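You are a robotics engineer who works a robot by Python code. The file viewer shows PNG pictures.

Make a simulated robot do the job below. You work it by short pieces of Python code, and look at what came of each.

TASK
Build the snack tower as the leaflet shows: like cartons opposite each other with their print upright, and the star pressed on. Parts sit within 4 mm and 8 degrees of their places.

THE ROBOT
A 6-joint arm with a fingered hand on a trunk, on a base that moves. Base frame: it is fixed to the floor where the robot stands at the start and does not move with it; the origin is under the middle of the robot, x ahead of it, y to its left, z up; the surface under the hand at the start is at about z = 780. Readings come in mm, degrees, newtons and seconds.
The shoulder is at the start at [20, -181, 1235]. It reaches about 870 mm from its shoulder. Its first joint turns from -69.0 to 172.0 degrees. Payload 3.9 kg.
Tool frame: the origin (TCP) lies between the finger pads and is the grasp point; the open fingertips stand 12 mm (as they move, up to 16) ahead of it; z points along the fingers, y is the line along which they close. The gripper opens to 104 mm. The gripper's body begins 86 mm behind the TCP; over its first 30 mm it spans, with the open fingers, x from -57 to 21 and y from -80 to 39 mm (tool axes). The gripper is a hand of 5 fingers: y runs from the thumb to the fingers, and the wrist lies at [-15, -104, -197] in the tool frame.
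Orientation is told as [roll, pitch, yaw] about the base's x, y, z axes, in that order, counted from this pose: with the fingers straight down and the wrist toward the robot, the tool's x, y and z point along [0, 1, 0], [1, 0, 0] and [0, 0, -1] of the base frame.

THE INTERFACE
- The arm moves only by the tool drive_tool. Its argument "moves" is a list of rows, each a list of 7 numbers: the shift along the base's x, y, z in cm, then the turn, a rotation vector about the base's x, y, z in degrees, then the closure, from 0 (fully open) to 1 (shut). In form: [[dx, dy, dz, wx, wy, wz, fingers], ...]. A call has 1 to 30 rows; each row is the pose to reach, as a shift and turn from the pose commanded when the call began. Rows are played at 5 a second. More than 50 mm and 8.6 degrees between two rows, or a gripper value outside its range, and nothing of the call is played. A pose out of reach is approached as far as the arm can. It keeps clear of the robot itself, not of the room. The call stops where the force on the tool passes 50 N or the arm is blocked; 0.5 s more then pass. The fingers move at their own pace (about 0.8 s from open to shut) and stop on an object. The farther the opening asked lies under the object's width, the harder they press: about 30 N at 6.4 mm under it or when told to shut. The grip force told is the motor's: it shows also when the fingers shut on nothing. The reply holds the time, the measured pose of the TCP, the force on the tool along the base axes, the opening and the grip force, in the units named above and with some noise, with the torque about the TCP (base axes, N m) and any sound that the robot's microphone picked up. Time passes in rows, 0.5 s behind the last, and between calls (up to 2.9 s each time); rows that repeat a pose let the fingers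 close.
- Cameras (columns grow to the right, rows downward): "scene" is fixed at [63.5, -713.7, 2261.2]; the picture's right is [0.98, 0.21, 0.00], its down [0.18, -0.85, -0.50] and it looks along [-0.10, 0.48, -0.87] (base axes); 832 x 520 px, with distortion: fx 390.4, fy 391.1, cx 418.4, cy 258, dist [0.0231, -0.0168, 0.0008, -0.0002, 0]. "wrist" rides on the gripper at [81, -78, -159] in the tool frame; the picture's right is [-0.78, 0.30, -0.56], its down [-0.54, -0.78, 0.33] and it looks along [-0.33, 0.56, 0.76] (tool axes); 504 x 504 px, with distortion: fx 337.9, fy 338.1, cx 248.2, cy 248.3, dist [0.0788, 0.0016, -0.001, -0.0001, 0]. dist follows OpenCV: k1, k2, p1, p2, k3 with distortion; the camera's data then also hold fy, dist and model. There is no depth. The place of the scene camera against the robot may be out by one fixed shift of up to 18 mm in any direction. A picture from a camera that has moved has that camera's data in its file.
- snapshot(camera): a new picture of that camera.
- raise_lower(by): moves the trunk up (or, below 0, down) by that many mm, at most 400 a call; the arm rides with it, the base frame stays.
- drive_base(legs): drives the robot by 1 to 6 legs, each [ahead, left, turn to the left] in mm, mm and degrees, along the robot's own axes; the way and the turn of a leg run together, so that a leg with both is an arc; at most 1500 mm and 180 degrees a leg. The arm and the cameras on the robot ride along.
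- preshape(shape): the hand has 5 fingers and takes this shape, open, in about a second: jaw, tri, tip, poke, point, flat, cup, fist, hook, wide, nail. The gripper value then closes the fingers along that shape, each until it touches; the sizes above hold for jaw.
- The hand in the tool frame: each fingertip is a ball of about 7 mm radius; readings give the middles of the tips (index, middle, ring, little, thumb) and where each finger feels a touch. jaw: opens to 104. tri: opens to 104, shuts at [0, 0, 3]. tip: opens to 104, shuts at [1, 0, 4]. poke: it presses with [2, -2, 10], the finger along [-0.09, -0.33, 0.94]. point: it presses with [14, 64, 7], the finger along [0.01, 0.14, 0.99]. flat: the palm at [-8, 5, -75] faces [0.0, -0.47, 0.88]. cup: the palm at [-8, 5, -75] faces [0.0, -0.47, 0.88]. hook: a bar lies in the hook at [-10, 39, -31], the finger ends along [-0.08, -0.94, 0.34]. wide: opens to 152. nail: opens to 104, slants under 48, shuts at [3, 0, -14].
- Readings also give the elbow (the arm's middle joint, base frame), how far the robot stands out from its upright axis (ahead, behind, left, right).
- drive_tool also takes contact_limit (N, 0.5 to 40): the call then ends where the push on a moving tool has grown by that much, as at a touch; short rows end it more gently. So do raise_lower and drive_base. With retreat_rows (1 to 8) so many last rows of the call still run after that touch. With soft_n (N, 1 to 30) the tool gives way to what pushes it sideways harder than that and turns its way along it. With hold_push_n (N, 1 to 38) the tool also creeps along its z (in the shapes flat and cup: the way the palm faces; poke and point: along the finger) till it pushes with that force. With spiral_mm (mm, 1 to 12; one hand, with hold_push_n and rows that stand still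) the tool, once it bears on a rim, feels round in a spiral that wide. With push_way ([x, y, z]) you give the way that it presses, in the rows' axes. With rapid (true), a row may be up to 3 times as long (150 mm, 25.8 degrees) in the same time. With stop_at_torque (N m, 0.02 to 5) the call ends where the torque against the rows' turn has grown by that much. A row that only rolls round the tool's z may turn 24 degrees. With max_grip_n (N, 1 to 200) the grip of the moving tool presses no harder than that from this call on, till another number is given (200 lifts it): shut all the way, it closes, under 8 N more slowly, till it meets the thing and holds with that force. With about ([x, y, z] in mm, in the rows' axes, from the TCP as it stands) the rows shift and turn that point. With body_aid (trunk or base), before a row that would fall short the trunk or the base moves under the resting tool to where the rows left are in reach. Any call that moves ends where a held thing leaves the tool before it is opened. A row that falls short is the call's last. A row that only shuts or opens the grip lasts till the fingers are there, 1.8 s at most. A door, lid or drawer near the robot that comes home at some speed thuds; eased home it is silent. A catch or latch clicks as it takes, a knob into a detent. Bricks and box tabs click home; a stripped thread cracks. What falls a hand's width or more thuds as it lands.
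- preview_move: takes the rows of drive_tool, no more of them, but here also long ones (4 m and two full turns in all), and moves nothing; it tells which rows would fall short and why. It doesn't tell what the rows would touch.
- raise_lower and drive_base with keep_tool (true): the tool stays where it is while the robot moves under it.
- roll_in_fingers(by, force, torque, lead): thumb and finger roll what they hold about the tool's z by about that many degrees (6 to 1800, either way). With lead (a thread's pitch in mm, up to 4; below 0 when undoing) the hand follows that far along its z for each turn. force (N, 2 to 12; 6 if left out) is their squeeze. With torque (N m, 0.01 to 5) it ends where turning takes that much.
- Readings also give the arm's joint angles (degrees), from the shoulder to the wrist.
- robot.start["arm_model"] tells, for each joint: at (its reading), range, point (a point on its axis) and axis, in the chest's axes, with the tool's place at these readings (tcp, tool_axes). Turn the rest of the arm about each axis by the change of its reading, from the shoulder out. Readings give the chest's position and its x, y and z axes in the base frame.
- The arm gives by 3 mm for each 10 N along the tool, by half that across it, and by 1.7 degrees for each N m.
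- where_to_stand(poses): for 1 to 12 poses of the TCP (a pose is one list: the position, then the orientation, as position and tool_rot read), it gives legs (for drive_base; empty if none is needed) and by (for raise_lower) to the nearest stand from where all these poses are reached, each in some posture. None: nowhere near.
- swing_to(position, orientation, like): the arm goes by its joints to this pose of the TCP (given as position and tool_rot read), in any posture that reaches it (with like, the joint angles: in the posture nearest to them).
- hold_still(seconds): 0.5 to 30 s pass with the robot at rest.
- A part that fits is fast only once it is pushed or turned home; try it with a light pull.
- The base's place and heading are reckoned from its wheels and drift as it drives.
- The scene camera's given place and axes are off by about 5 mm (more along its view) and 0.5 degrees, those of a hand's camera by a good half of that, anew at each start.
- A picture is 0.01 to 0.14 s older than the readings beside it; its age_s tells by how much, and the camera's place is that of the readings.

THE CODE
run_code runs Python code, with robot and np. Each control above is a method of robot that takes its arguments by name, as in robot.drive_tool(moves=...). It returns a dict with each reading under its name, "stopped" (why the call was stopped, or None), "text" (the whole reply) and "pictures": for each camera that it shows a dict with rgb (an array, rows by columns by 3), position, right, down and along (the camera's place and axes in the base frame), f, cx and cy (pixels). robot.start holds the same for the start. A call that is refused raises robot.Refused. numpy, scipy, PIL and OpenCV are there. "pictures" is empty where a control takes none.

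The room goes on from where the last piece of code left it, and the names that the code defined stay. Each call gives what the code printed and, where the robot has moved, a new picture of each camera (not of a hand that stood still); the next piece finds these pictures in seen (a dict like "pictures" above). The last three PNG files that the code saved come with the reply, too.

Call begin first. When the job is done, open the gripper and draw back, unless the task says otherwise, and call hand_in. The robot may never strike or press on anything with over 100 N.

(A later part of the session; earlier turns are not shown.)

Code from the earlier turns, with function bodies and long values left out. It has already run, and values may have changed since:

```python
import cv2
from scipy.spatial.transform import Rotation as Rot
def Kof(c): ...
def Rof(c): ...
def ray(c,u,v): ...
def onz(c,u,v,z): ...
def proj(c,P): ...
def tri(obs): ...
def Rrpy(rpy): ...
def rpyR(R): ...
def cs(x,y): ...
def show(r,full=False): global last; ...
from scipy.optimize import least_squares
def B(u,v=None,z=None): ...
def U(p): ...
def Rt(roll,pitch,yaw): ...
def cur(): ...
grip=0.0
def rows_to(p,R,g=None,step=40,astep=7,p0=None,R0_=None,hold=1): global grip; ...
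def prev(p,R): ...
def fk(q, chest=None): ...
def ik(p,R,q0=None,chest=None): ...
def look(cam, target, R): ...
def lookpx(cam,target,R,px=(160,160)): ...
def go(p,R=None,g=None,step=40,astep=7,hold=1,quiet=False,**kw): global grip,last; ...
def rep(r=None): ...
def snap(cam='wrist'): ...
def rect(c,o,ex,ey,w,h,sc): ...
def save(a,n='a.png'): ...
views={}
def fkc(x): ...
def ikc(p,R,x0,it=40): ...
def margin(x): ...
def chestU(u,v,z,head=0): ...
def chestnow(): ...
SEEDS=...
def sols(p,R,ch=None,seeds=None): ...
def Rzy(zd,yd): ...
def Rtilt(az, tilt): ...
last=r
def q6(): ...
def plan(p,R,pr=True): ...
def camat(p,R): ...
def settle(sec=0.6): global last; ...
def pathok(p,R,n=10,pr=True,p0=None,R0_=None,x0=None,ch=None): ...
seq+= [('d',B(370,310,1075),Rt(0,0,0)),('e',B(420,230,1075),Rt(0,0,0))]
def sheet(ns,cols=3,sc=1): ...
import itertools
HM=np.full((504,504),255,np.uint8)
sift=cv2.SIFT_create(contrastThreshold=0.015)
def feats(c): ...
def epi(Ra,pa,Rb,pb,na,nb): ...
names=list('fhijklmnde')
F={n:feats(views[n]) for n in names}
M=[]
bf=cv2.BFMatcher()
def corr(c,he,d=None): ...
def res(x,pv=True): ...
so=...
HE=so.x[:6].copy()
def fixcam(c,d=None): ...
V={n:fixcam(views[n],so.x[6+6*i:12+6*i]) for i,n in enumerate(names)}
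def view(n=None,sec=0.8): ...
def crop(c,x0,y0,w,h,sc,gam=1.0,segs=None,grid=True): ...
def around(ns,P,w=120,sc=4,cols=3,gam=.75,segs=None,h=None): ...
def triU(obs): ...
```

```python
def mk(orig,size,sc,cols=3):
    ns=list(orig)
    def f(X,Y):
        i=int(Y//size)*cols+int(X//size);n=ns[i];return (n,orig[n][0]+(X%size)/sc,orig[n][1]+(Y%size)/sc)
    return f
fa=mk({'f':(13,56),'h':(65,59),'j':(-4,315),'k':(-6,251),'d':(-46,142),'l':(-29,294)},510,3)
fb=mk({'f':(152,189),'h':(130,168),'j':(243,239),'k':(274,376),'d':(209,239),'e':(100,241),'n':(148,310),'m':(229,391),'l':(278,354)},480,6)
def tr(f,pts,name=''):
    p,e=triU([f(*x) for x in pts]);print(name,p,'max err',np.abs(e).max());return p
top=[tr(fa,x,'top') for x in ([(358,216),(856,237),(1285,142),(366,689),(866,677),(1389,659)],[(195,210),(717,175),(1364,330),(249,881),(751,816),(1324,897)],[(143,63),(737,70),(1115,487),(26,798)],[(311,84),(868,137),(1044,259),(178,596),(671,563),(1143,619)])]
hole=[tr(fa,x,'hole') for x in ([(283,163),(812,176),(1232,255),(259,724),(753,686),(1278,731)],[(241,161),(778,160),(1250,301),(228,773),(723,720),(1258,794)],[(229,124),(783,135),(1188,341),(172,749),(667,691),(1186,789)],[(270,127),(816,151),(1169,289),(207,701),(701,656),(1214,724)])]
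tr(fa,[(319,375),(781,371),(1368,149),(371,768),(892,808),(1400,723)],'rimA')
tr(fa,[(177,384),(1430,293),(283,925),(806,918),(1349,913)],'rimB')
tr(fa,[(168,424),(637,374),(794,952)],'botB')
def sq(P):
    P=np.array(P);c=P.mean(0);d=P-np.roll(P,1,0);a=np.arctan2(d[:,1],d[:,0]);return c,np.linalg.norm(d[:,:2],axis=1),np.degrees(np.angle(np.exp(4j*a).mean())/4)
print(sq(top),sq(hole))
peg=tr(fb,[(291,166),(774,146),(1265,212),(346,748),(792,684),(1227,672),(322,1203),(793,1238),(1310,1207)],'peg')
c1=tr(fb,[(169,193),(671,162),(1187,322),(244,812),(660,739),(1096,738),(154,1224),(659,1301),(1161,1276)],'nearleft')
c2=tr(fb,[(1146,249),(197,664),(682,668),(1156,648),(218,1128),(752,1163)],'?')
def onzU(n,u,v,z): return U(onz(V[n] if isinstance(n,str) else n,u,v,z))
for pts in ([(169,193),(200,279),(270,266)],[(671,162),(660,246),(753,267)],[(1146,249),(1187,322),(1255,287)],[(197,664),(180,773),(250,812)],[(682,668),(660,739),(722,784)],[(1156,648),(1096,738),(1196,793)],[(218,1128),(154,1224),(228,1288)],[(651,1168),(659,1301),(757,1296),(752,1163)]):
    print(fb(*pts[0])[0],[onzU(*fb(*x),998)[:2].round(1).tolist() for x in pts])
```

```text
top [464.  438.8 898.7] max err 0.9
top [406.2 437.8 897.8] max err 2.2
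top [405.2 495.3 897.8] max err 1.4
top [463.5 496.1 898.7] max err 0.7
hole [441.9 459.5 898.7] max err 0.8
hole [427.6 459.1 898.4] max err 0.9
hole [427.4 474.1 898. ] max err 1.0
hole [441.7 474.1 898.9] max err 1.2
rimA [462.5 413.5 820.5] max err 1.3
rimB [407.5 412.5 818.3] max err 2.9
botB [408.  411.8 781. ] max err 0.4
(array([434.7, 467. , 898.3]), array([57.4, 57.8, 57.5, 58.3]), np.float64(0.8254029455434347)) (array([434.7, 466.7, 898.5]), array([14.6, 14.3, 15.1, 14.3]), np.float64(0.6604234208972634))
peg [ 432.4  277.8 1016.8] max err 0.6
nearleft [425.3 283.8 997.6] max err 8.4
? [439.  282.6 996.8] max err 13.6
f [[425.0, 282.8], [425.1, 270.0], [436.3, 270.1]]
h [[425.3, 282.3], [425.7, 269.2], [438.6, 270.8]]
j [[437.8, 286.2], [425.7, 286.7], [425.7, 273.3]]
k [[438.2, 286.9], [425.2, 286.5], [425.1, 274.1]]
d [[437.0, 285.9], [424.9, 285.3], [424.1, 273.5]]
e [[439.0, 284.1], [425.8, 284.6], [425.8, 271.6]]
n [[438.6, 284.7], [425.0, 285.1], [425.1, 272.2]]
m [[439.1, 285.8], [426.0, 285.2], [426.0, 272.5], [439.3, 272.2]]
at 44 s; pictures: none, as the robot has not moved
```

```python
from scipy.ndimage import map_coordinates,gaussian_filter
def pj(c,P):
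    q=(P-np.array(c['position']))@Rof(c).T
    x=q[...,0]/q[...,2];y=q[...,1]/q[...,2];r2=x*x+y*y;k1,k2,p1,p2,k3=c['dist'];f=1+k1*r2+k2*r2*r2
    return np.stack([(x*f+2*p1*x*y+p2*(r2+2*x*x))*c['f']+c['cx'],(y*f+p1*(r2+2*y*y)+2*p2*x*y)*c['fy']+c['cy']],-1)
def box(cu,cv_,yaw,du,dv,z0,z1,which='tv',R=None):
    # edges in table frame: (p,q,n1,n2)
    Rz=Rot.from_euler('z',yaw,degrees=True).as_matrix() if R is None else R;o=np.array([cu,cv_,z1]);E=[]
    cs_=[(1,1),(-1,1),(-1,-1),(1,-1)];ns=[(0,1,0),(-1,0,0),(0,-1,0),(1,0,0)]
    P=lambda i,z:o+Rz@np.array([cs_[i%4][0]*du/2,cs_[i%4][1]*dv/2,z-z1])
    for i in range(4):
        n=Rz@np.array(ns[i])
        if 't' in which:E.append((P(i,z1),P(i+1,z1),n,Rz[:,2]))
        if 'b' in which:E.append((P(i,z0),P(i+1,z0),n,-Rz[:,2]))
        if 'v' in which:E.append((P(i,z0),P(i,z1),n,Rz@np.array(ns[i-1])))
    return E
def vis(c,e):
    d=U(c['position'])-(e[0]+e[1])/2;d/=np.linalg.norm(d);return d@e[2]>0.03 or d@e[3]>0.03
def fit(model,x0,cams,free=None,rngs=(4,2.5,1.5),ns=8,mask=True,thr=3,pr=True,sig=None):
    x=np.array(x0,float);free=list(range(len(x))) if free is None else list(free)
    cams=[V[c] if isinstance(c,str) else c for c in cams];ts=np.linspace(.12,.88,ns)
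    def pts(x):
        E=model(x);a=np.array([e[0] for e in E]);b=np.array([e[1] for e in E]);return B(a[:,None]+(b-a)[:,None]*ts[None,:,None]),E
    for rg in rngs:
        P,E=pts(x);obs=[]
        for c in cams:
            if 'sm' not in c: c['sm']=gaussian_filter(np.sqrt(c['rgb'].astype(float)*255),(0.6,0.6,0))
            uv=pj(c,P);t=uv[:,-1]-uv[:,0];L=np.linalg.norm(t,axis=1);t/=L[:,None];n=np.c_[-t[:,1],t[:,0]];H,W=c['rgb'].shape[:2]
            ok=np.array([vis(c,e) for e in E])[:,None]&(L>3)[:,None]&(uv[...,0]>4)&(uv[...,0]<W-5)&(uv[...,1]>4)&(uv[...,1]<H-5)
            if mask is not False and H==504:
                mk_=c.get('mask',HM);ok&=mk_[np.clip(uv[...,1].astype(int),0,503),np.clip(uv[...,0].astype(int),0,503)]>0
            ii,jj=np.nonzero(ok)
            if not len(ii): continue
            ss=np.arange(-rg-.5,rg+.51,.25);Q=uv[ii,jj][:,None]+n[ii][:,None]*ss[None,:,None]
            pf=np.stack([sum(map_coordinates(c['sm'][...,k],[Q[...,1]+o*t[ii][:,None,1],Q[...,0]+o*t[ii][:,None,0]],order=1) for o in(-1,0,1))/3 for k in range(3)],-1)
            g=np.linalg.norm(pf[:,4:]-pf[:,:-4],axis=-1);s2=ss[2:-2];k=g.argmax(1);gm=g.max(1)
            good=(gm>thr)&(k>0)&(k<len(s2)-1)
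            wv=np.clip(g-.75*gm[:,None],0,None)*(np.abs(s2[None]-s2[k][:,None])<1.3);off=(wv*s2).sum(1)/(wv.sum(1)+1e-9)
            obs.append((c,ii[good],jj[good],(uv[ii,jj]+n[ii]*off[:,None])[good],n[ii][good]))
        def f(y):
            xx=x.copy();xx[free]=y;P,_=pts(xx)
            r=np.concatenate([((pj(c,P[i,j])-m)*n).sum(1) for c,i,j,m,n in obs])
            if sig is not None: r=np.r_[r,.3*((xx-np.array(x0))/np.array(sig))[free]]
            return r
        so=least_squares(f,x[free],loss='cauchy',f_scale=.5);x[free]=so.x
    if pr: print(np.round(x,1),'n',len(so.fun),'med',np.round(np.median(np.abs(so.fun)),2))
    return x
def segs_(E,c=None): return [(e[0],e[1]) for e in E if c is None or vis(c,e)]
pole=fit(lambda x:box(x[0],x[1],x[2],x[3],x[3],800,995,'v'),[432.2,278,0,13.6],names,ns=20)
for zz in ((800,880),(920,995)): fit(lambda x:box(x[0],x[1],x[2],x[3],x[3],*zz,'v'),[432.2,278,0,13.6],names,ns=20)
core=fit(lambda x:box(x[0],x[1],x[2],x[3],x[3],825,x[4])+[(e[0],e[1],e[3],e[3]) for e in box(x[0],x[1],x[2],x[5],x[5],825,x[4],'t')],[434.7,467,.8,58,898.3,15],names)
def circ(cu,cv_,r,z,n=24):
    a=np.linspace(0,2*np.pi,n+1);P=np.c_[cu+r*np.cos(a),cv_+r*np.sin(a),a*0+z];up=np.array([0,0,1.]);return [(P[i],P[i+1],up,up) for i in range(n)]
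plate=fit(lambda x:circ(*x,48),[432.2,278,88,790],names,ns=2,rngs=(8,5,2.5,1.5))
save(around(list('eimnjd'),[640,300,830],300,1.7,h=240))
```

```text
[432.6 277.9   0.5  13. ] n 346 med 0.23
[432.6 278.1   1.8  13.1] n 335 med 0.12
[432.5 277.7  -0.5  13.1] n 383 med 0.23
[434.7 467.    0.8  58.6 898.2  14.8] n 471 med 0.23
[432.8 278.   84.9 794.3] n 729 med 0.13
at 44 s; pictures: a.png
```

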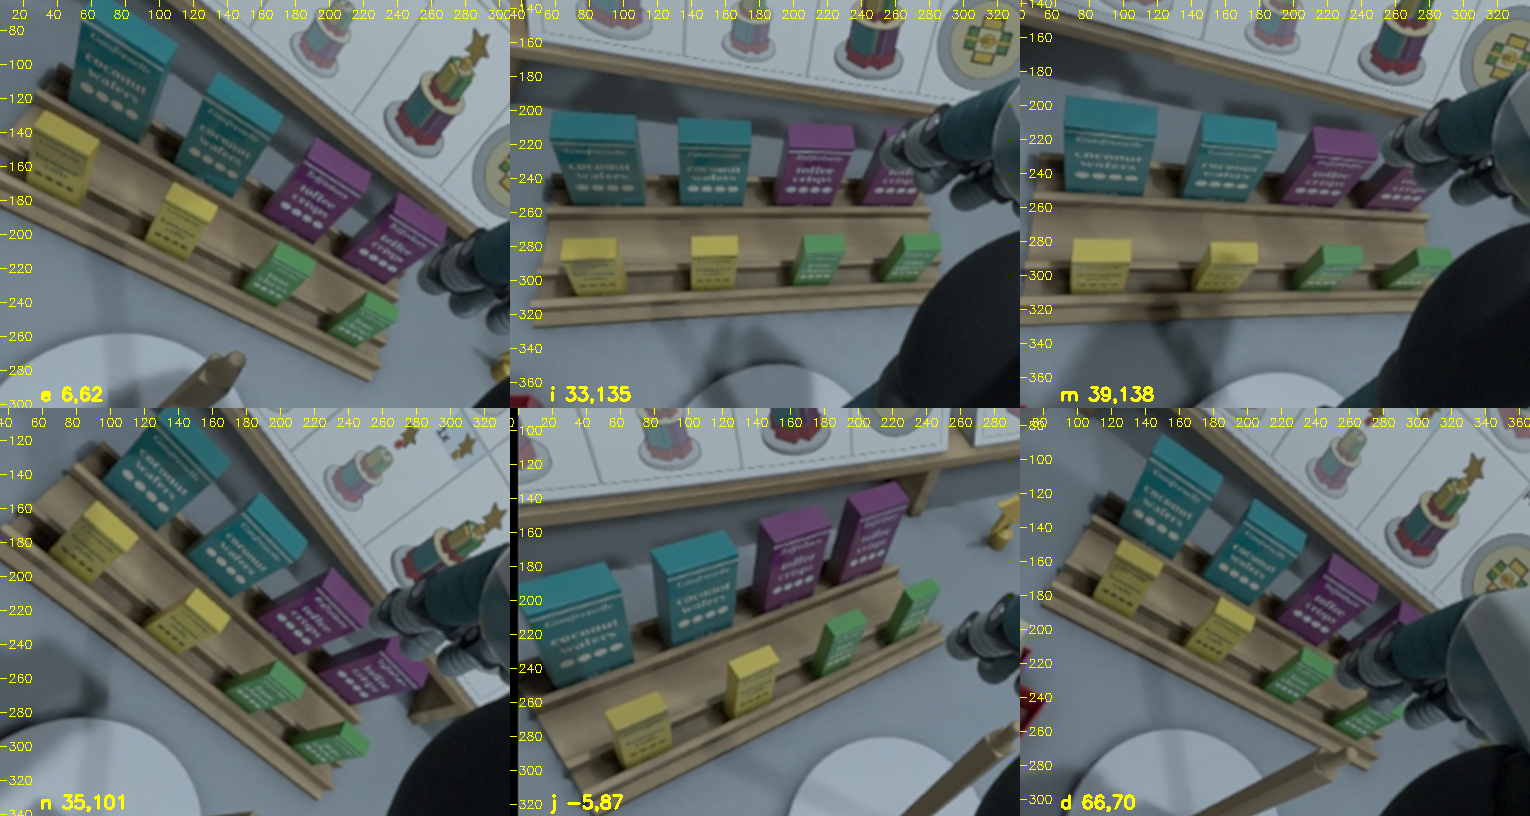

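```python
def g2(n,X,Y):
    o={'e':(6,62,0,0),'i':(33,135,510,0),'m':(39,138,1020,0),'n':(35,101,0,408),'j':(-5,87,510,408),'d':(66,70,1020,408)}[n]
    return (n,o[0]+(X-o[2])/1.7,o[1]+(Y-o[3])/1.7)
init={'T1':[('i',595,127),('m',1112,113),('n',180,440),('j',575,588),('e',126,38)],
'T2':[('i',714,132),('m',1240,131),('n',270,530),('j',695,552),('e',243,104)],
'P1':[('i',820,137),('m',1343,145),('n',344,603),('j',795,525),('e',337,170)],
'P2':[('n',402,668),('j',875,498),('e',416,221)],
'Y1':[('i',589,250),('m',1102,251),('n',110,530),('j',636,708),('e',65,137)],
'Y2':[('i',714,248),('m',1233,252),('n',205,613),('j',752,662),('e',193,205)],
'G1':[('i',823,245),('m',1340,254),('n',283,683),('j',844,623),('e',295,262)],
'G2':[('i',920,243),('m',1433,258),('n',352,742),('j',922,591),('e',382,310)]}
CT={}
for k,o in init.items():
    p,e=triU([g2(*x) for x in o]);big=k[0] in 'TP';print(k,p,np.abs(e).max(),end=' -> ')
    CT[k]=fit(lambda x:box(x[0],x[1],x[2],x[3],x[4],815,x[5]),[p[0],p[1],0,20 if big else 14,52 if big else 32,p[2]],list('eimnjdlk'))
sg=sum([segs_(box(*x[:5],790,x[5]),V['e']) for x in CT.values()],[])
save(around(list('eijn'),[640,300,830],280,2.7,cols=2,h=220,segs=sg))
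```

```text
T1 [657.6 426.9 883.9] 6.0 -> [651.8 425.1   6.2  25.5  51.7 895. ] n 378 med 0.29
T2 [664.3 346.1 889.2] 2.8 -> [661.7 345.6   6.1  22.4  51.7 895.9] n 386 med 0.18
P1 [674.1 264.4 886.5] 1.7 -> [671.1 265.8   6.5  22.   51.7 895.4] n 306 med 0.23
P2 [684.4 182.2 883.9] 3.5 -> [679.9 187.3   2.6  24.4  47.7 893.3] n 137 med 0.22
Y1 [574.2 416.3 862.7] 2.0 -> [573.1 416.3   6.4  15.3  31.8 867.6] n 410 med 0.18
Y2 [584.8 336.  859.4] 1.0 -> [582.1 336.6   5.9  15.4  31.9 867.4] n 415 med 0.16
G1 [595.5 254.4 855.6] 1.3 -> [591.5 257.    6.8  14.4  31.5 867.2] n 386 med 0.14
G2 [601.6 174.6 860.3] 1.3 -> [600.5 177.2   6.9  14.1  31.3 866.6] n 235 med 0.12
at 44 s; pictures: a.png
```

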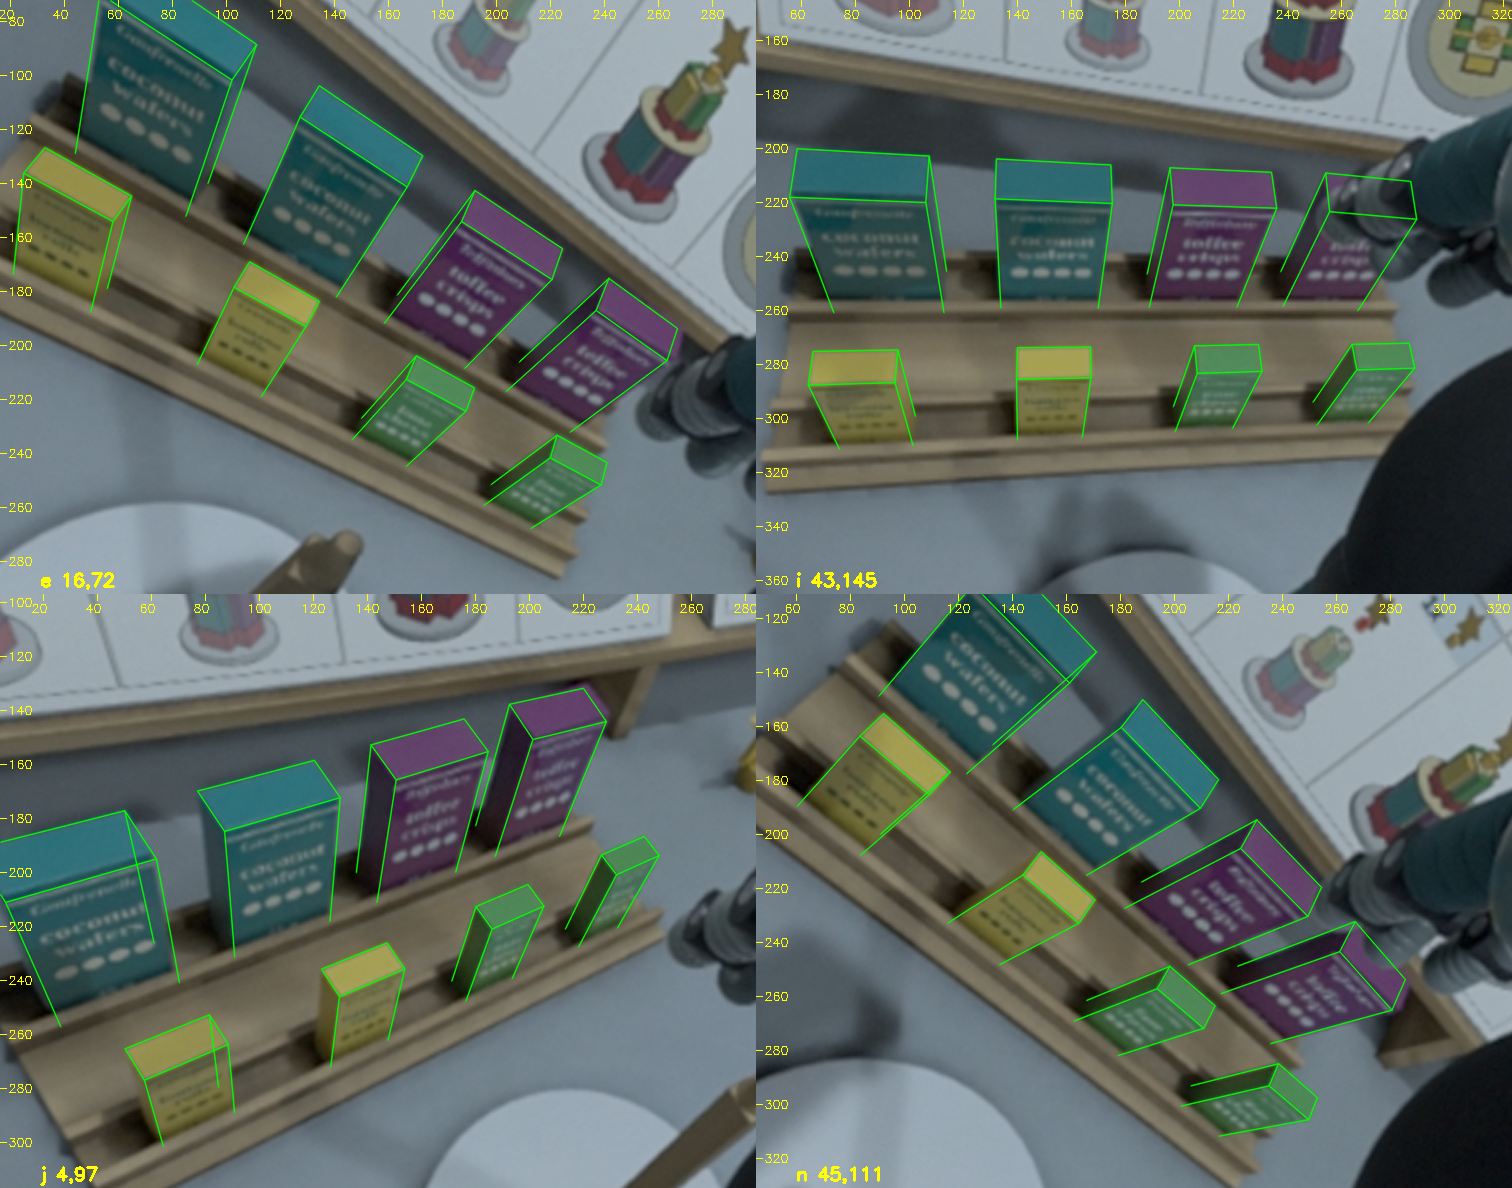

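```python
CT={'T1':[652.7,425.1],'T2':[661.8,345.6],'P1':[671.1,265.8],'P2':[680.3,186.3],'Y1':[573.0,416.3],'Y2':[582.1,336.6],'G1':[591.4,257.0],'G2':[600.5,177.3]}
def setg(g,n=2,**kw):
    global grip,last
    grip=g;last=robot.drive_tool(moves=[[0,0,0,0,0,0,float(g)]]*n,**kw);return last
go(B(420,150,1075),Rt(0,0,0),quiet=True)
ims=[];TIPS={}
for sh in ('tri','tip'):
    last=robot.preshape(shape=sh);grip=0
    for g in (0,.4,.7):
        r=setg(g,3);print(sh,g,r['finger_gap'],r['fingertips']);TIPS[sh,g]=r['fingertips'];ims.append(snap()['rgb'])
setg(0)
save(np.vstack([np.hstack(ims[:3]),np.hstack(ims[3:])]))
print(last['text'])
```

```text
tri 0 102.1 [[8.5, 57.7, 2.7], [-8.8, 58.5, 4.1], [-25.0, -6.8, -55.0], [-36.1, -7.5, -62.3], [-0.5, -60.3, 2.0]]
tri 0.4 61.6 [[9.2, 38.3, 3.5], [-8.7, 38.4, 4.2], [-25.0, -6.8, -55.0], [-36.1, -7.5, -62.3], [-0.3, -38.8, 2.7]]
tri 0.7 31.4 [[8.6, 22.7, 3.8], [-8.6, 23.5, 3.8], [-25.0, -6.8, -55.0], [-37.4, -8.0, -62.3], [0.3, -24.9, 2.6]]
tip 0 97.2 [[-0.3, 57.9, 2.0], [-9.3, -3.1, -47.6], [-25.0, -6.8, -55.0], [-37.4, -8.0, -62.3], [0.3, -59.8, 2.0]]
tip 0.4 62.7 [[-0.1, 38.1, 3.7], [-9.4, -4.4, -47.1], [-25.0, -6.8, -55.0], [-36.1, -8.4, -60.7], [-0.5, -39.6, 3.7]]
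tip 0.7 30.8 [[0.1, 22.0, 4.7], [-9.4, -4.4, -47.1], [-25.0, -6.8, -55.0], [-37.2, -8.6, -61.9], [0.1, -23.1, 3.0]]
t: 62.4
position: [366.5, 254.5, 1073.0]
tool_rot: [0.1, 0.0, 15.1]
contact_force: [0.2, -0.1, -0.4]
mean force: [-0.01, 0.08, -0.04]
moment: [0.02, 0.02, -0.02]
finger_gap: 92.3
grip_force: 0.0
shape: tip
fingertips: [[0.0, 58.4, 2.0], [-9.4, -4.4, -47.1], [-25.0, -6.8, -55.0], [-37.2, -8.6, -61.9], [0.0, -59.4, 1.0]]
joint angles: [13.9, 55.9, 0.0, 105.9, 51.7, -76.2, 13.1]
elbow: [-19.4, 158.9, 1164.8]
joints allow a turn about the tool's z of: [90.0, -70.0]
trunk travel left (down, up): [-439.0, 18.0]
robot x, y, heading: [-217.6, 575.0, 14.9]
stands out: [551.0, 314.0, 287.0, 534.0]
chest position: [-245.2, 563.3, 1336.3]
chest axes: [[0.967, 0.2547, -0.0018], [-0.2547, 0.967, 0.0039], [0.0027, -0.0033, 1.0]]
at 63 s; pictures: scene, wrist, a.png
```

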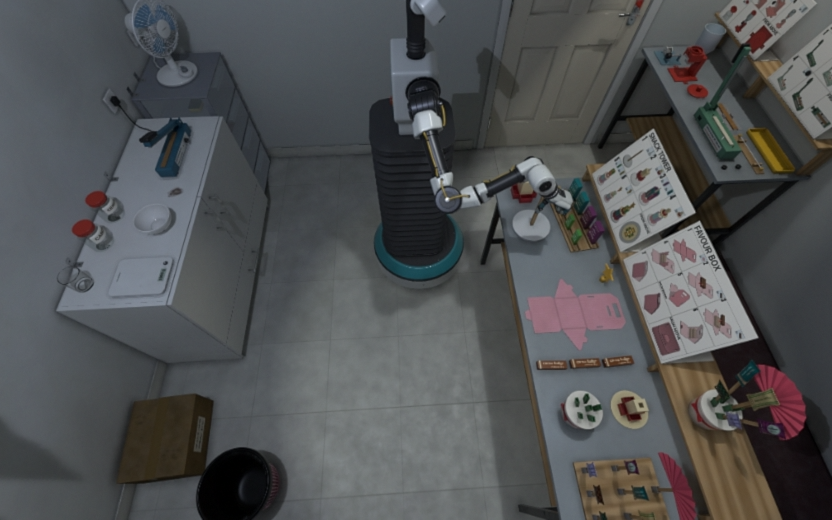

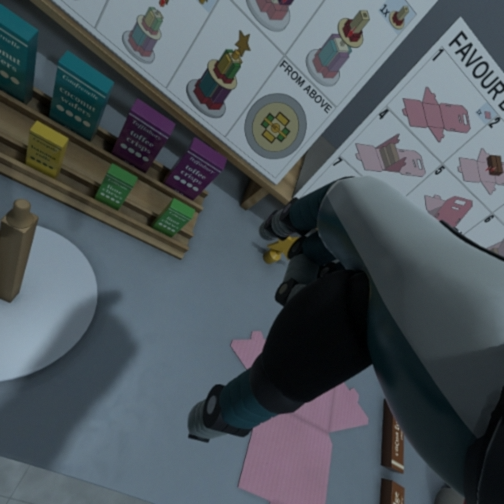

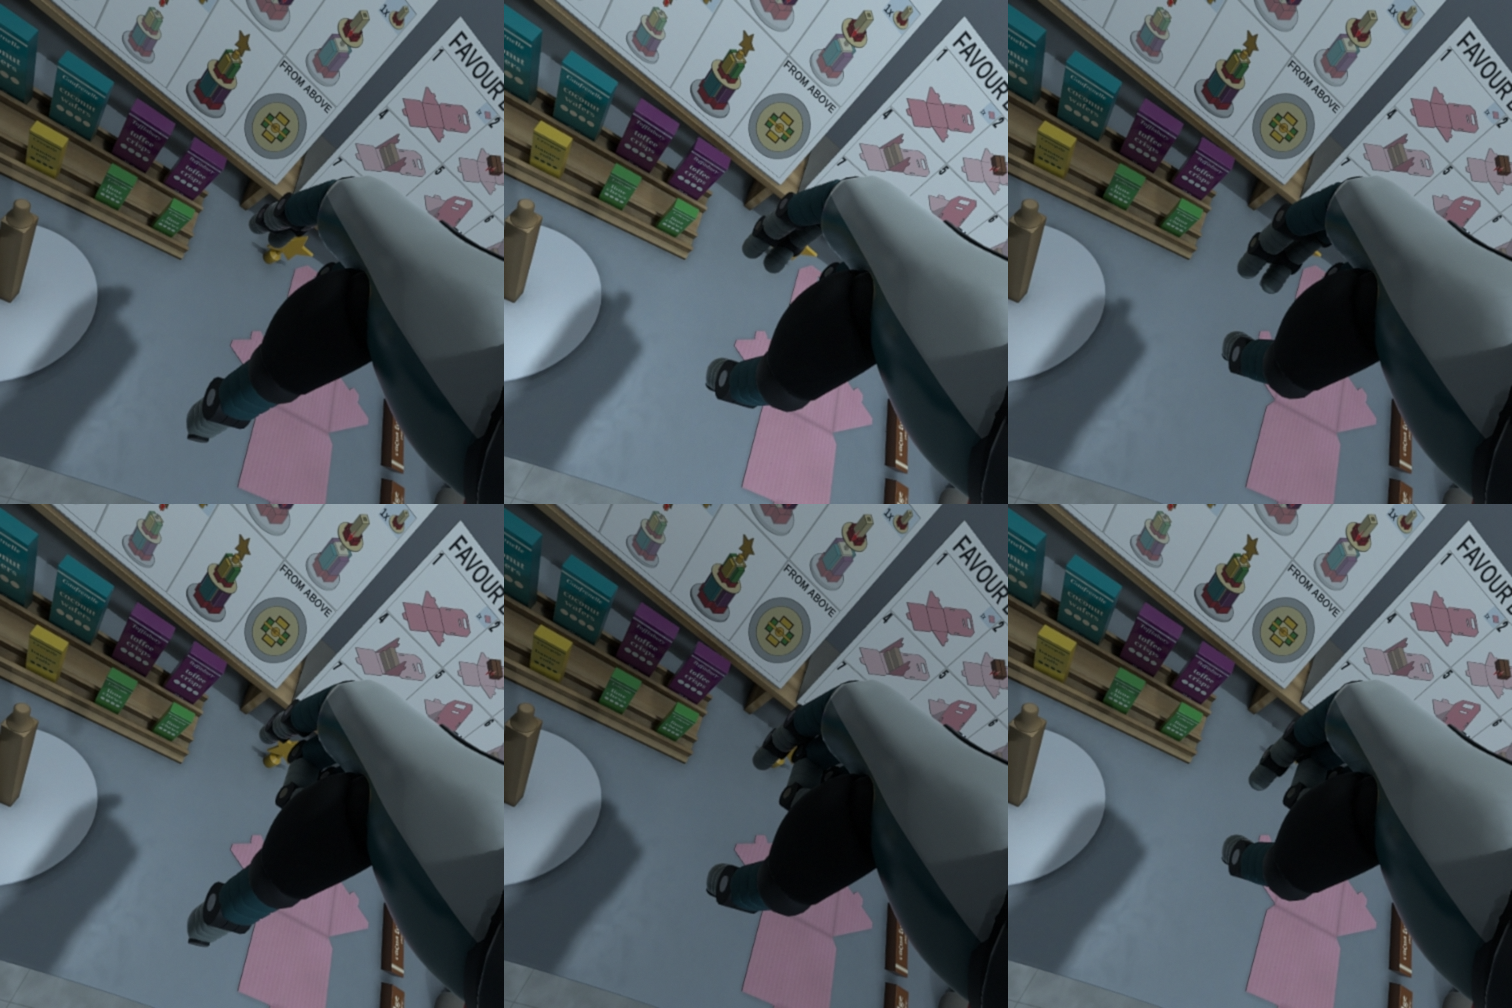

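```python
for nm,ch in [('now',chestnow()),('v720',chestU(-60,720,1336)),('v612 z1200',chestU(-60,612,1200))]:
  for az in (0,90):
    for t in (35,45):
        print(nm,az,t)
        for P in [(434.7,467,886),(434.7,467,1140),(432.6,278,1140),(432.6,278,900)]:
            o=sols(B(*P),Rtilt(az,t),ch,SEEDS[:5])
            print('   ',P,*( (round(o[0][0]),o[0][1],o[0][2][2],o[0][2][3],o[0][2][4]) if o else (None,)))
```

```text
now 0 35
    (434.7, 467, 886) 4 [  3.1 -18.7 102.1 124.   71.1 -80.9] [  -4.2  536.1 1025.9] [  97.3  538.2 1022.9] [ 309.2  571.4 1038.9]
    (434.7, 467, 1140) -19 [ 22.2 -42.5 104.  -77.8 -82.3  83.5] [  69.9  652.6 1122.6] [ 165.3  655.5 1157.1] [ 309.3  571.4 1293. ]
    (432.6, 278, 1140) 13 [  26.4   -1.   114.3  -38.8 -102.    79.8] [ 121.9  434.6 1053.8] [ 206.5  433.6 1109.9] [ 307.2  382.4 1293. ]
    (432.6, 278, 900) 23 [  5.1  -0.3  91.1 -40.9 -67.1 107.9] [   7.4  431.6 1010.1] [107.1 431.  990.8] [ 307.3  382.5 1053. ]
now 0 45
    (434.7, 467, 886) 4 [ -1.5 -19.4 103.1 120.7  60.2 -71.8] [ -29.5  540.1 1024.4] [  71.5  541.7 1014.9] [ 284.6  571.4 1014.8]
    (434.7, 467, 1140) -24 [ 14.3 -47.  108.2 -80.1 -67.5  89.6] [  34.7  671.4 1126. ] [ 132.7  669.3 1152.2] [ 284.7  571.4 1268.9]
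    (432.6, 278, 1140) 22 [ 20.   -1.2 118.9 -37.9 -92.5  86.9] [  89.4  436.2 1036.3] [ 175.7  435.1 1089.7] [ 282.6  382.4 1268.9]
    (432.6, 278, 900) 23 [  0.4   0.3  91.1 -45.6 -56.4 119.3] [ -19.6  428.  1006.3] [ 78.1 427.1 979. ] [ 282.6  382.5 1028.9]
now 90 35
    (434.7, 467, 886) 29 [  7.8   5.8  98.1  35.7 -66.2  10.1] [  21.9  396.3 1014.8] [ 123.3  393.9 1012.5] [ 330.3  341.6 1039. ]
    (434.7, 467, 1140) 13 [  27.     9.5  122.8   37.7 -102.5   35.1] [ 122.2  373.9 1059.5] [ 197.2  377.8 1127.9] [ 330.3  341.6 1293. ]
    (432.6, 278, 1140) 36 [ 19.4  56.6 108.4  79.7 -72.   30.6] [  34.6  153.1 1174.6] [ 130.   154.2 1209.3] [ 328.2  152.6 1293. ]
    (432.6, 278, 900) 55 [ 10.4  35.5  85.4  69.4 -60.2   1.4] [  24.4  237.4 1077.1] [ 122.5  214.9 1063.9] [ 328.2  152.6 1053. ]
now 90 45
    (434.7, 467, 886) 34 [  7.4  10.8  94.8  50.4 -61.7  10.1] [  19.2  367.8 1018.4] [ 120.2  362.9 1010. ] [ 330.3  316.9 1014.9]
    (434.7, 467, 1140) 22 [ 22.7  18.1 122.5  50.8 -90.4  42.6] [  95.9  325.9 1058.1] [ 176.6  333.6 1119.3] [ 330.3  317.  1268.9]
    (432.6, 278, 1140) 40 [ 16.9  59.9 103.9  92.  -64.7  27.9] [  22.9  143.2 1186.4] [ 120.6  137.5 1213.1] [ 328.2  127.9 1268.9]
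    (432.6, 278, 900) 54 [ 12.8  37.1  77.2  83.7 -60.6  -4.6] [  33.9  229.8 1085.9] [ 128.4  198.5 1065.8] [ 328.2  127.9 1028.8]
v720 0 35
    (434.7, 467, 886) 19 [  3.3   3.7 104.8 145.4  77.2 -78.9] [   0.8  519.7 1009.7] [ 102.3  519.5 1011.5] [ 309.2  571.4 1038.9]
    (434.7, 467, 1140) 4 [ 26.  -18.6 112.4 -55.5 -95.6  77. ] [ 116.   646.9 1068.4] [ 202.9  644.1 1120.7] [ 309.3  571.4 1293. ]
    (432.6, 278, 1140) 12 [  21.3   27.9  113.8   -9.8 -102.7   94.3] [  85.8  386.6 1076.4] [ 175.9  392.3 1122.9] [ 307.3  382.4 1293. ]
    (432.6, 278, 900) 41 [  4.4  17.7  88.3 -23.6 -64.5 110.3] [   5.7  440.7 1025.8] [ 103.8  430.6 1002.1] [ 307.3  382.5 1053. ]
v720 0 45
    (434.7, 467, 886) 22 [ -1.3   3.4 106.  142.   66.9 -69.8] [ -25.8  521.8 1006.6] [  75.6  521.7 1002.3] [ 284.6  571.4 1014.8]
    (434.7, 467, 1140) 2 [ 19.6 -20.8 116.9 -55.3 -84.5  82.7] [  83.5  659.  1055.8] [ 172.4  653.  1104.5] [ 284.7  571.4 1268.9]
    (432.6, 278, 1140) 22 [ 13.2  31.6 118.3  -8.9 -93.  105.8] [  45.1  368.1 1070.4] [ 138.3  378.4 1109.4] [ 282.6  382.4 1268.9]
    (432.6, 278, 900) 41 [ -0.4  18.4  87.9 -29.2 -53.6 122.5] [ -20.3  437.1 1023.5] [ 75.4 426.4 991.4] [ 282.6  382.5 1028.9]
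v720 90 35
    (434.7, 467, 886) 48 [  7.5  25.1  92.6  56.1 -60.7   7.6] [  20.4  401.3 1044.6] [ 120.8  390.5 1034.6] [ 330.3  341.6 1039. ]
    (434.7, 467, 1140) 26 [ 20.7  43.2 117.8  65.6 -80.8  39.2] [  65.1  315.3 1123. ] [ 153.5  328.2 1171.1] [ 330.3  341.6 1293. ]
    (432.6, 278, 1140) 42 [ 22.7  64.9  88.1  94.3 -72.5  11.5] [  33.3  242.2 1220.3] [ 127.3  212.4 1244.6] [ 328.2  152.6 1293. ]
    (432.6, 278, 900) 50 [ 20.9  43.5  60.7  84.6 -64.9 -18.4] [  65.3  313.9 1124.6] [ 149.8  263.3 1099.9] [ 328.2  152.6 1053. ]
v720 90 45
    (434.7, 467, 886) 51 [  8.4  28.3  86.7  71.5 -58.1   3.3] [  23.8  384.5 1054.1] [ 122.4  367.7 1037.2] [ 330.3  316.9 1014.9]
    (434.7, 467, 1140) 29 [ 16.7  49.3 114.9  77.2 -68.9  39.8] [  42.3  290.8 1140.2] [ 136.1  301.3 1177.7] [ 330.3  317.  1268.9]
    (432.6, 278, 1140) 42 [ 24.2  64.   80.9 103.5 -73.4   8.5] [  38.4  244.5 1218.1] [ 129.5  204.2 1237.6] [ 328.2  127.9 1268.9]
    (432.6, 278, 900) 40 [ 31.   42.1  41.7  91.8 -72.3 -28. ] [ 103.7  319.6 1143.3] [ 175.1  257.6 1106.6] [ 328.2  127.9 1028.8]
v612 z1200 0 35
    (434.7, 467, 886) -13 [  9.6 -36.1  98.2 -73.  -72.2  97.6] [ 25.7 628.3 942.2] [126.7 637.6 946.4] [ 309.4  571.4 1039. ]
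    (434.7, 467, 1140) -16 [  44.9  -39.1  103.1  -78.5 -100.9   71.1] [ 154.2  642.5 1040.4] [ 229.7  647.1 1108. ] [ 309.3  571.4 1293. ]
    (432.6, 278, 1140) -3 [  48.     1.6  112.6  -41.  -118.2   67.3] [ 217.5  424.7 1002.6] [ 278.   425.2 1084.2] [ 307.2  382.4 1293. ]
    (432.6, 278, 900) 23 [ 12.8   0.4 109.3 -36.5 -87.8  91.9] [ 54.3 430.8 885.5] [152.3 430.9 911.8] [ 307.3  382.4 1053. ]
v612 z1200 0 45
    (434.7, 467, 886) -14 [  3.1 -37.4 100.5 -76.3 -59.8 106.2] [ -4.1 634.5 940.1] [ 97.1 641.6 936.4] [ 284.7  571.4 1014.9]
    (434.7, 467, 1140) -22 [ 37.3 -45.4 109.2 -81.  -86.8  75.6] [ 116.3  669.5 1034.5] [ 195.3  667.1 1098.2] [ 284.7  571.4 1268.9]
    (432.6, 278, 1140) 3 [  42.3    1.3  119.3  -38.8 -111.6   73.8] [196.7 426.3 977.4] [ 255.5  427.  1060.2] [ 282.6  382.4 1268.9]
    (432.6, 278, 900) 24 [  6.7   0.6 111.8 -37.5 -77.1 100.3] [ 20.2 429.7 876.4] [119.7 429.9 896.6] [ 282.6  382.4 1028.9]
v612 z1200 90 35
    (434.7, 467, 886) 28 [ 13.2   9.6 116.   35.8 -84.8  25. ] [ 55.6 378.4 890.9] [149.7 381.1 929. ] [ 330.3  341.6 1039. ]
    (434.7, 467, 1140) -3 [  46.9   13.1  122.8   47.1 -117.8   48.4] [ 207.4  358.9 1003.4] [ 254.6  365.4 1093. ] [ 330.3  341.6 1293. ]
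    (432.6, 278, 1140) 26 [ 40.1  57.3 106.8  84.3 -89.4  38.5] [  89.6  155.3 1084.9] [ 167.4  155.  1150.1] [ 328.2  152.6 1293. ]
    (432.6, 278, 900) 41 [  9.9  50.5 102.7  75.6 -63.8  20.5] [ 17.3 178.4 999.9] [ 117.8  172.4 1012.4] [ 328.2  152.6 1053. ]
v612 z1200 90 45
    (434.7, 467, 886) 30 [ 10.6  16.4 114.2  49.  -75.6  29.4] [ 39.6 340.2 895.2] [136.4 343.8 925.6] [ 330.3  316.9 1014.9]
    (434.7, 467, 1140) 11 [  41.5   22.6  123.9   59.6 -103.8   57. ] [176.7 306.7 993.1] [ 231.5  318.2 1077.8] [ 330.3  317.  1268.9]
    (432.6, 278, 1140) 36 [ 35.2  63.  103.9  95.5 -78.8  38.5] [  62.8  139.2 1096.7] [ 147.   134.2 1153. ] [ 328.2  128.  1268.9]
    (432.6, 278, 900) 47 [  9.7  52.3  96.9  89.1 -60.   15.9] [  15.3  171.8 1007.9] [ 115.6  157.5 1014.1] [ 328.2  127.9 1028.9]
at 63 s; pictures: none, as the robot has not moved
```

```python
def meas(n=3):
    global last
    ps=[];rs=[];fs=[]
    for i in range(n):
        last=robot.hold_still(seconds=0.5);p,R=cur();ps.append(p);rs.append(R);fs.append(last.get('mean force',last['contact_force']))
    p=np.mean(ps,0);R=Rot.from_matrix(np.array(rs)).mean().as_matrix()
    last=dict(last);last['position']=p;last['tool_rot']=rpyR(R);last['Fm']=U(np.mean(fs,0));return p,R
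def fine(p,R,tol=.35,atol=.15,it=3,**kw):
    for i in range(it):
        a,b=meas(2);e=np.linalg.norm(a-p);ea=np.degrees(Rot.from_matrix(R@b.T).magnitude())
        if e<tol and ea<atol: break
        r=go(p,R,quiet=True,**kw)
        if r['stopped']: break
    else: a,b=meas(2)
    print('fine: U',U(a),'err',U(a-p),'ang',np.round(U(Rot.from_matrix(b@R.T).as_rotvec(degrees=True)),2).tolist(),'F',np.round(last['Fm'],2).tolist())
def safego(p,R=None,mm=3,**kw):
    if R is None:R=cur()[1]
    m,x=pathok(p,R,pr=False);assert m>=mm,('margin',m,x)
    return go(p,R,**kw)
last=robot.preshape(shape='tri');grip=0
Rg=Rtilt(90.8,35)
safego(B(434,400,1090),Rg,g=.12)
safego(B(434.7,467,1060),Rg)
safego(B(434.7,467,950),Rg,contact_limit=4)
fine(B(434.7,467,950),Rg)
c=view('pre1')
def tiermodel(x):
    E=box(x[0],x[1],x[2],58.6,58.6,825,x[3]);return E+[(e[0],e[1],e[3],e[3]) for e in box(x[0],x[1],x[2],14.8,14.8,825,x[3],'t')]
save(crop(c,0,0,504,504,2.2,.8,segs_(tiermodel([434.7,467,.8,898.2]),c)))
```

```text
t 68.2 U [ 433.4  398.4 1089.5] rpyT [35.3  0.2  0.7] F [ 1.1 -0.2 -0.1] M [0.01, 0.02, 0.0] gap 91.6 grip 0.0 J [ 18.5  28.3   0.  118.6  53.1 -85.6  34.3] stop None
t 69.3 U [ 435.1  468.8 1060.5] rpyT [34.6  0.4  0.7] F [-0.3  0.2  0.2] M [0.0, -0.02, 0.01] gap 91.6 grip 0.0 J [ 18.1   7.9   0.  118.7  34.9 -92.4  27. ] stop None
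t 74.1 U [433.9 465.  950.5] rpyT [34.8 -0.2  0.8] F [-0.6 -0.6 -0.8] M [-0.0, 0.02, -0.02] gap 91.6 grip 0.1 J [  9.5   7.1   0.  107.8  35.  -75.6  16.3] stop None
fine: U [435.4 467.5 950. ] err [0.7 0.5 0. ] ang [-0.1, -0.0, 0.2] F [0.02, 0.35, 0.15]
at 80 s; pictures: scene, wrist, a.png
```

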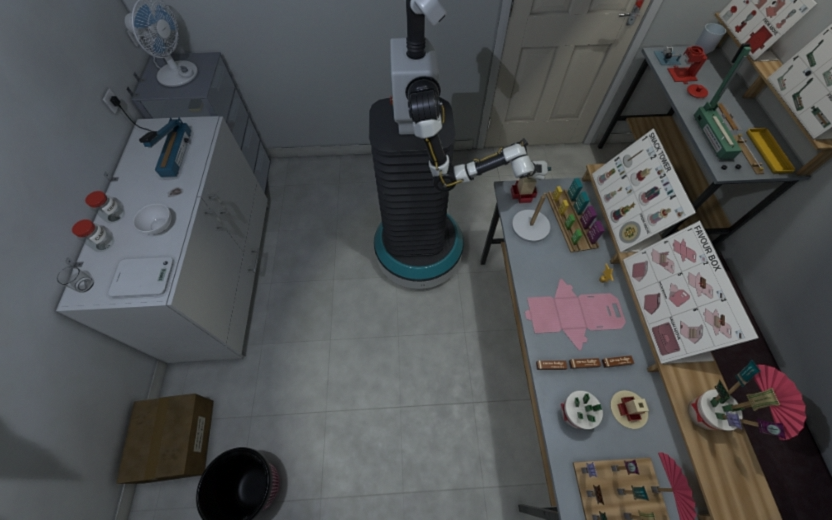

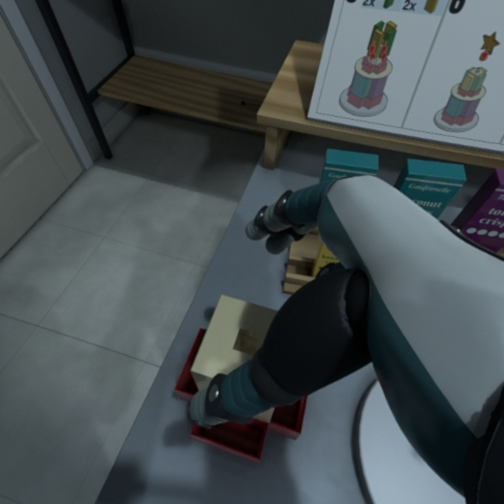

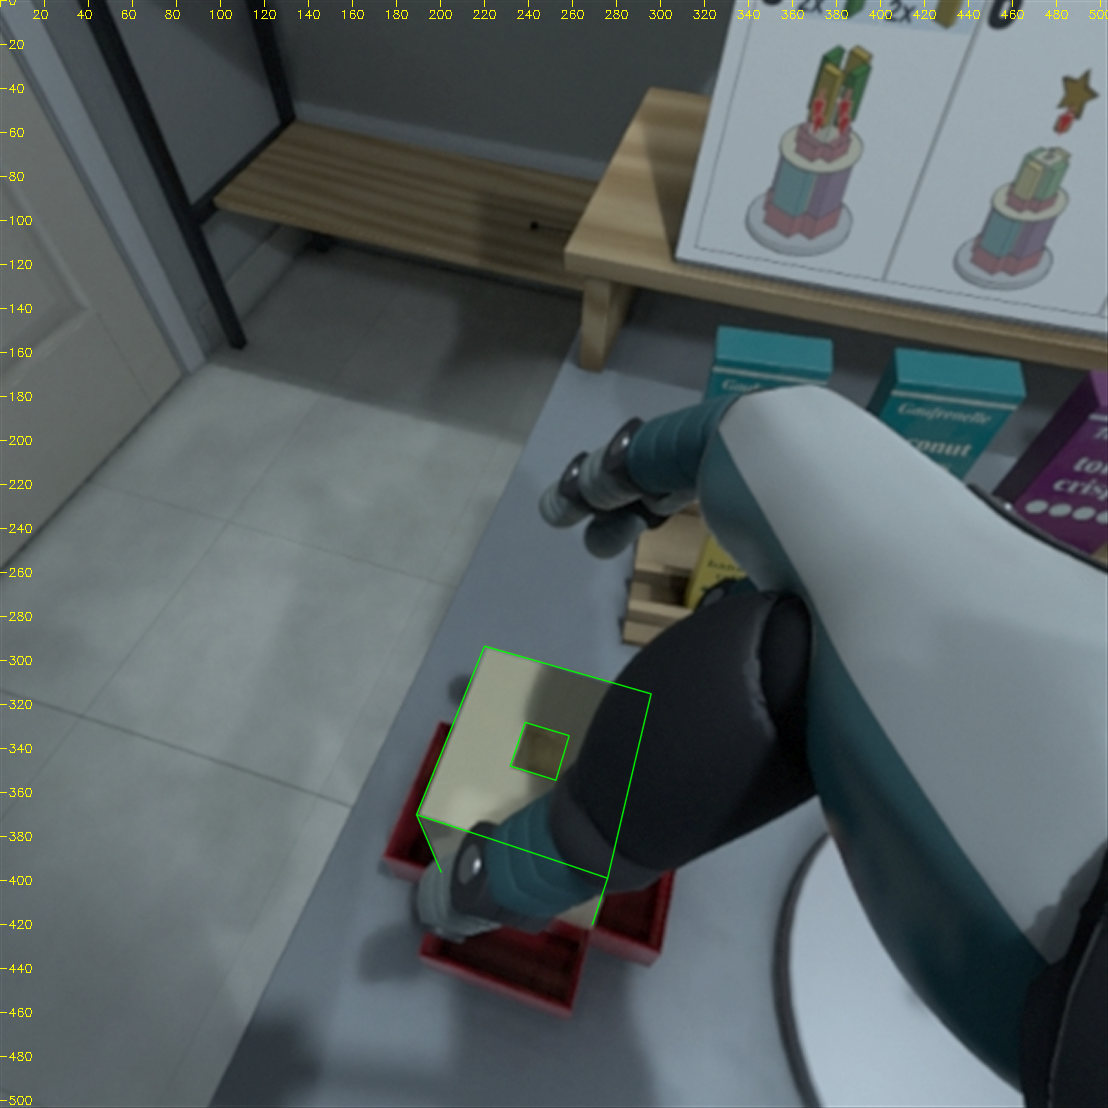

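```python
ps=[];
for i in range(8):
    last=robot.hold_still(seconds=.5);ps.append(np.r_[U(last['position']),last['tool_rot'],last['mean force']])
print(np.round(np.std(ps,0),2).tolist(),np.round(np.mean(ps,0),2).tolist())
meas(2)
pg=B(434.7,465,886)
r=safego(pg,Rg,step=8,contact_limit=3)
if not r['stopped']:
    fine(pg,Rg,it=1)
    c0=view('pre2')
    r=setg(1.0,6,max_grip_n=14);print(r['text'])
    c=view('g1')
    save(np.hstack([crop(x,130,180,220,300,3.2,.8,segs_(tiermodel([434.7,467,.8,898.2]),x)) for x in (c0,c)]))
```

```text
[0.01, 0.03, 0.0, 0.0, 0.0, 0.0, 0.2, 0.28, 0.2] [435.41, 467.51, 950.0, 34.9, 0.0, 16.2, 0.04, 0.18, -0.12]
t 88.6 U [435.4 465.7 886.2] rpyT [35.   0.   0.4] F [1.  0.6 1.1] M [0.0, 0.0, 0.05] gap 91.6 grip 0.0 J [  7.6   6.4   0.   98.6  36.5 -66.6   9.9] stop None
fine: U [434.  464.4 886.1] err [-0.7 -0.6  0.1] ang [0.1, 0.1, 0.1] F [-0.06, 0.02, 0.01]
t: 94.9
position: [297.1, 562.0, 885.8]
tool_rot: [35.1, 0.1, 16.1]
contact_force: [-0.1, 0.1, 0.1]
mean force: [-0.06, -0.09, -0.04]
moment: [-0.01, -0.01, 0.0]
finger_gap: 51.3
grip_force: 13.5
shape: tri
fingertips: [[9.2, 31.2, 3.3], [-8.9, 30.9, 3.5], [-25.5, -5.9, -64.0], [-37.3, -5.7, -69.4], [0.0, -37.2, 3.0]]
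touch: [[9.3, 25.8, 4.4], [-9.8, 25.8, 4.4], -, -, [-0.4, -31.7, 3.1]]
joint angles: [7.6, 6.6, 0.0, 98.5, 37.0, -66.8, 9.5]
elbow: [-80.1, 386.1, 1015.7]
joints allow a turn about the tool's z of: [110.0, -100.0]
trunk travel left (down, up): [-439.0, 18.0]
robot x, y, heading: [-217.6, 575.0, 14.9]
stands out: [561.0, 314.0, 288.0, 324.0]
chest position: [-245.5, 564.8, 1336.5]
chest axes: [[0.967, 0.2547, -0.0019], [-0.2547, 0.967, 0.0022], [0.0024, -0.0017, 1.0]]
at 96 s; pictures: scene, wrist, a.png
```

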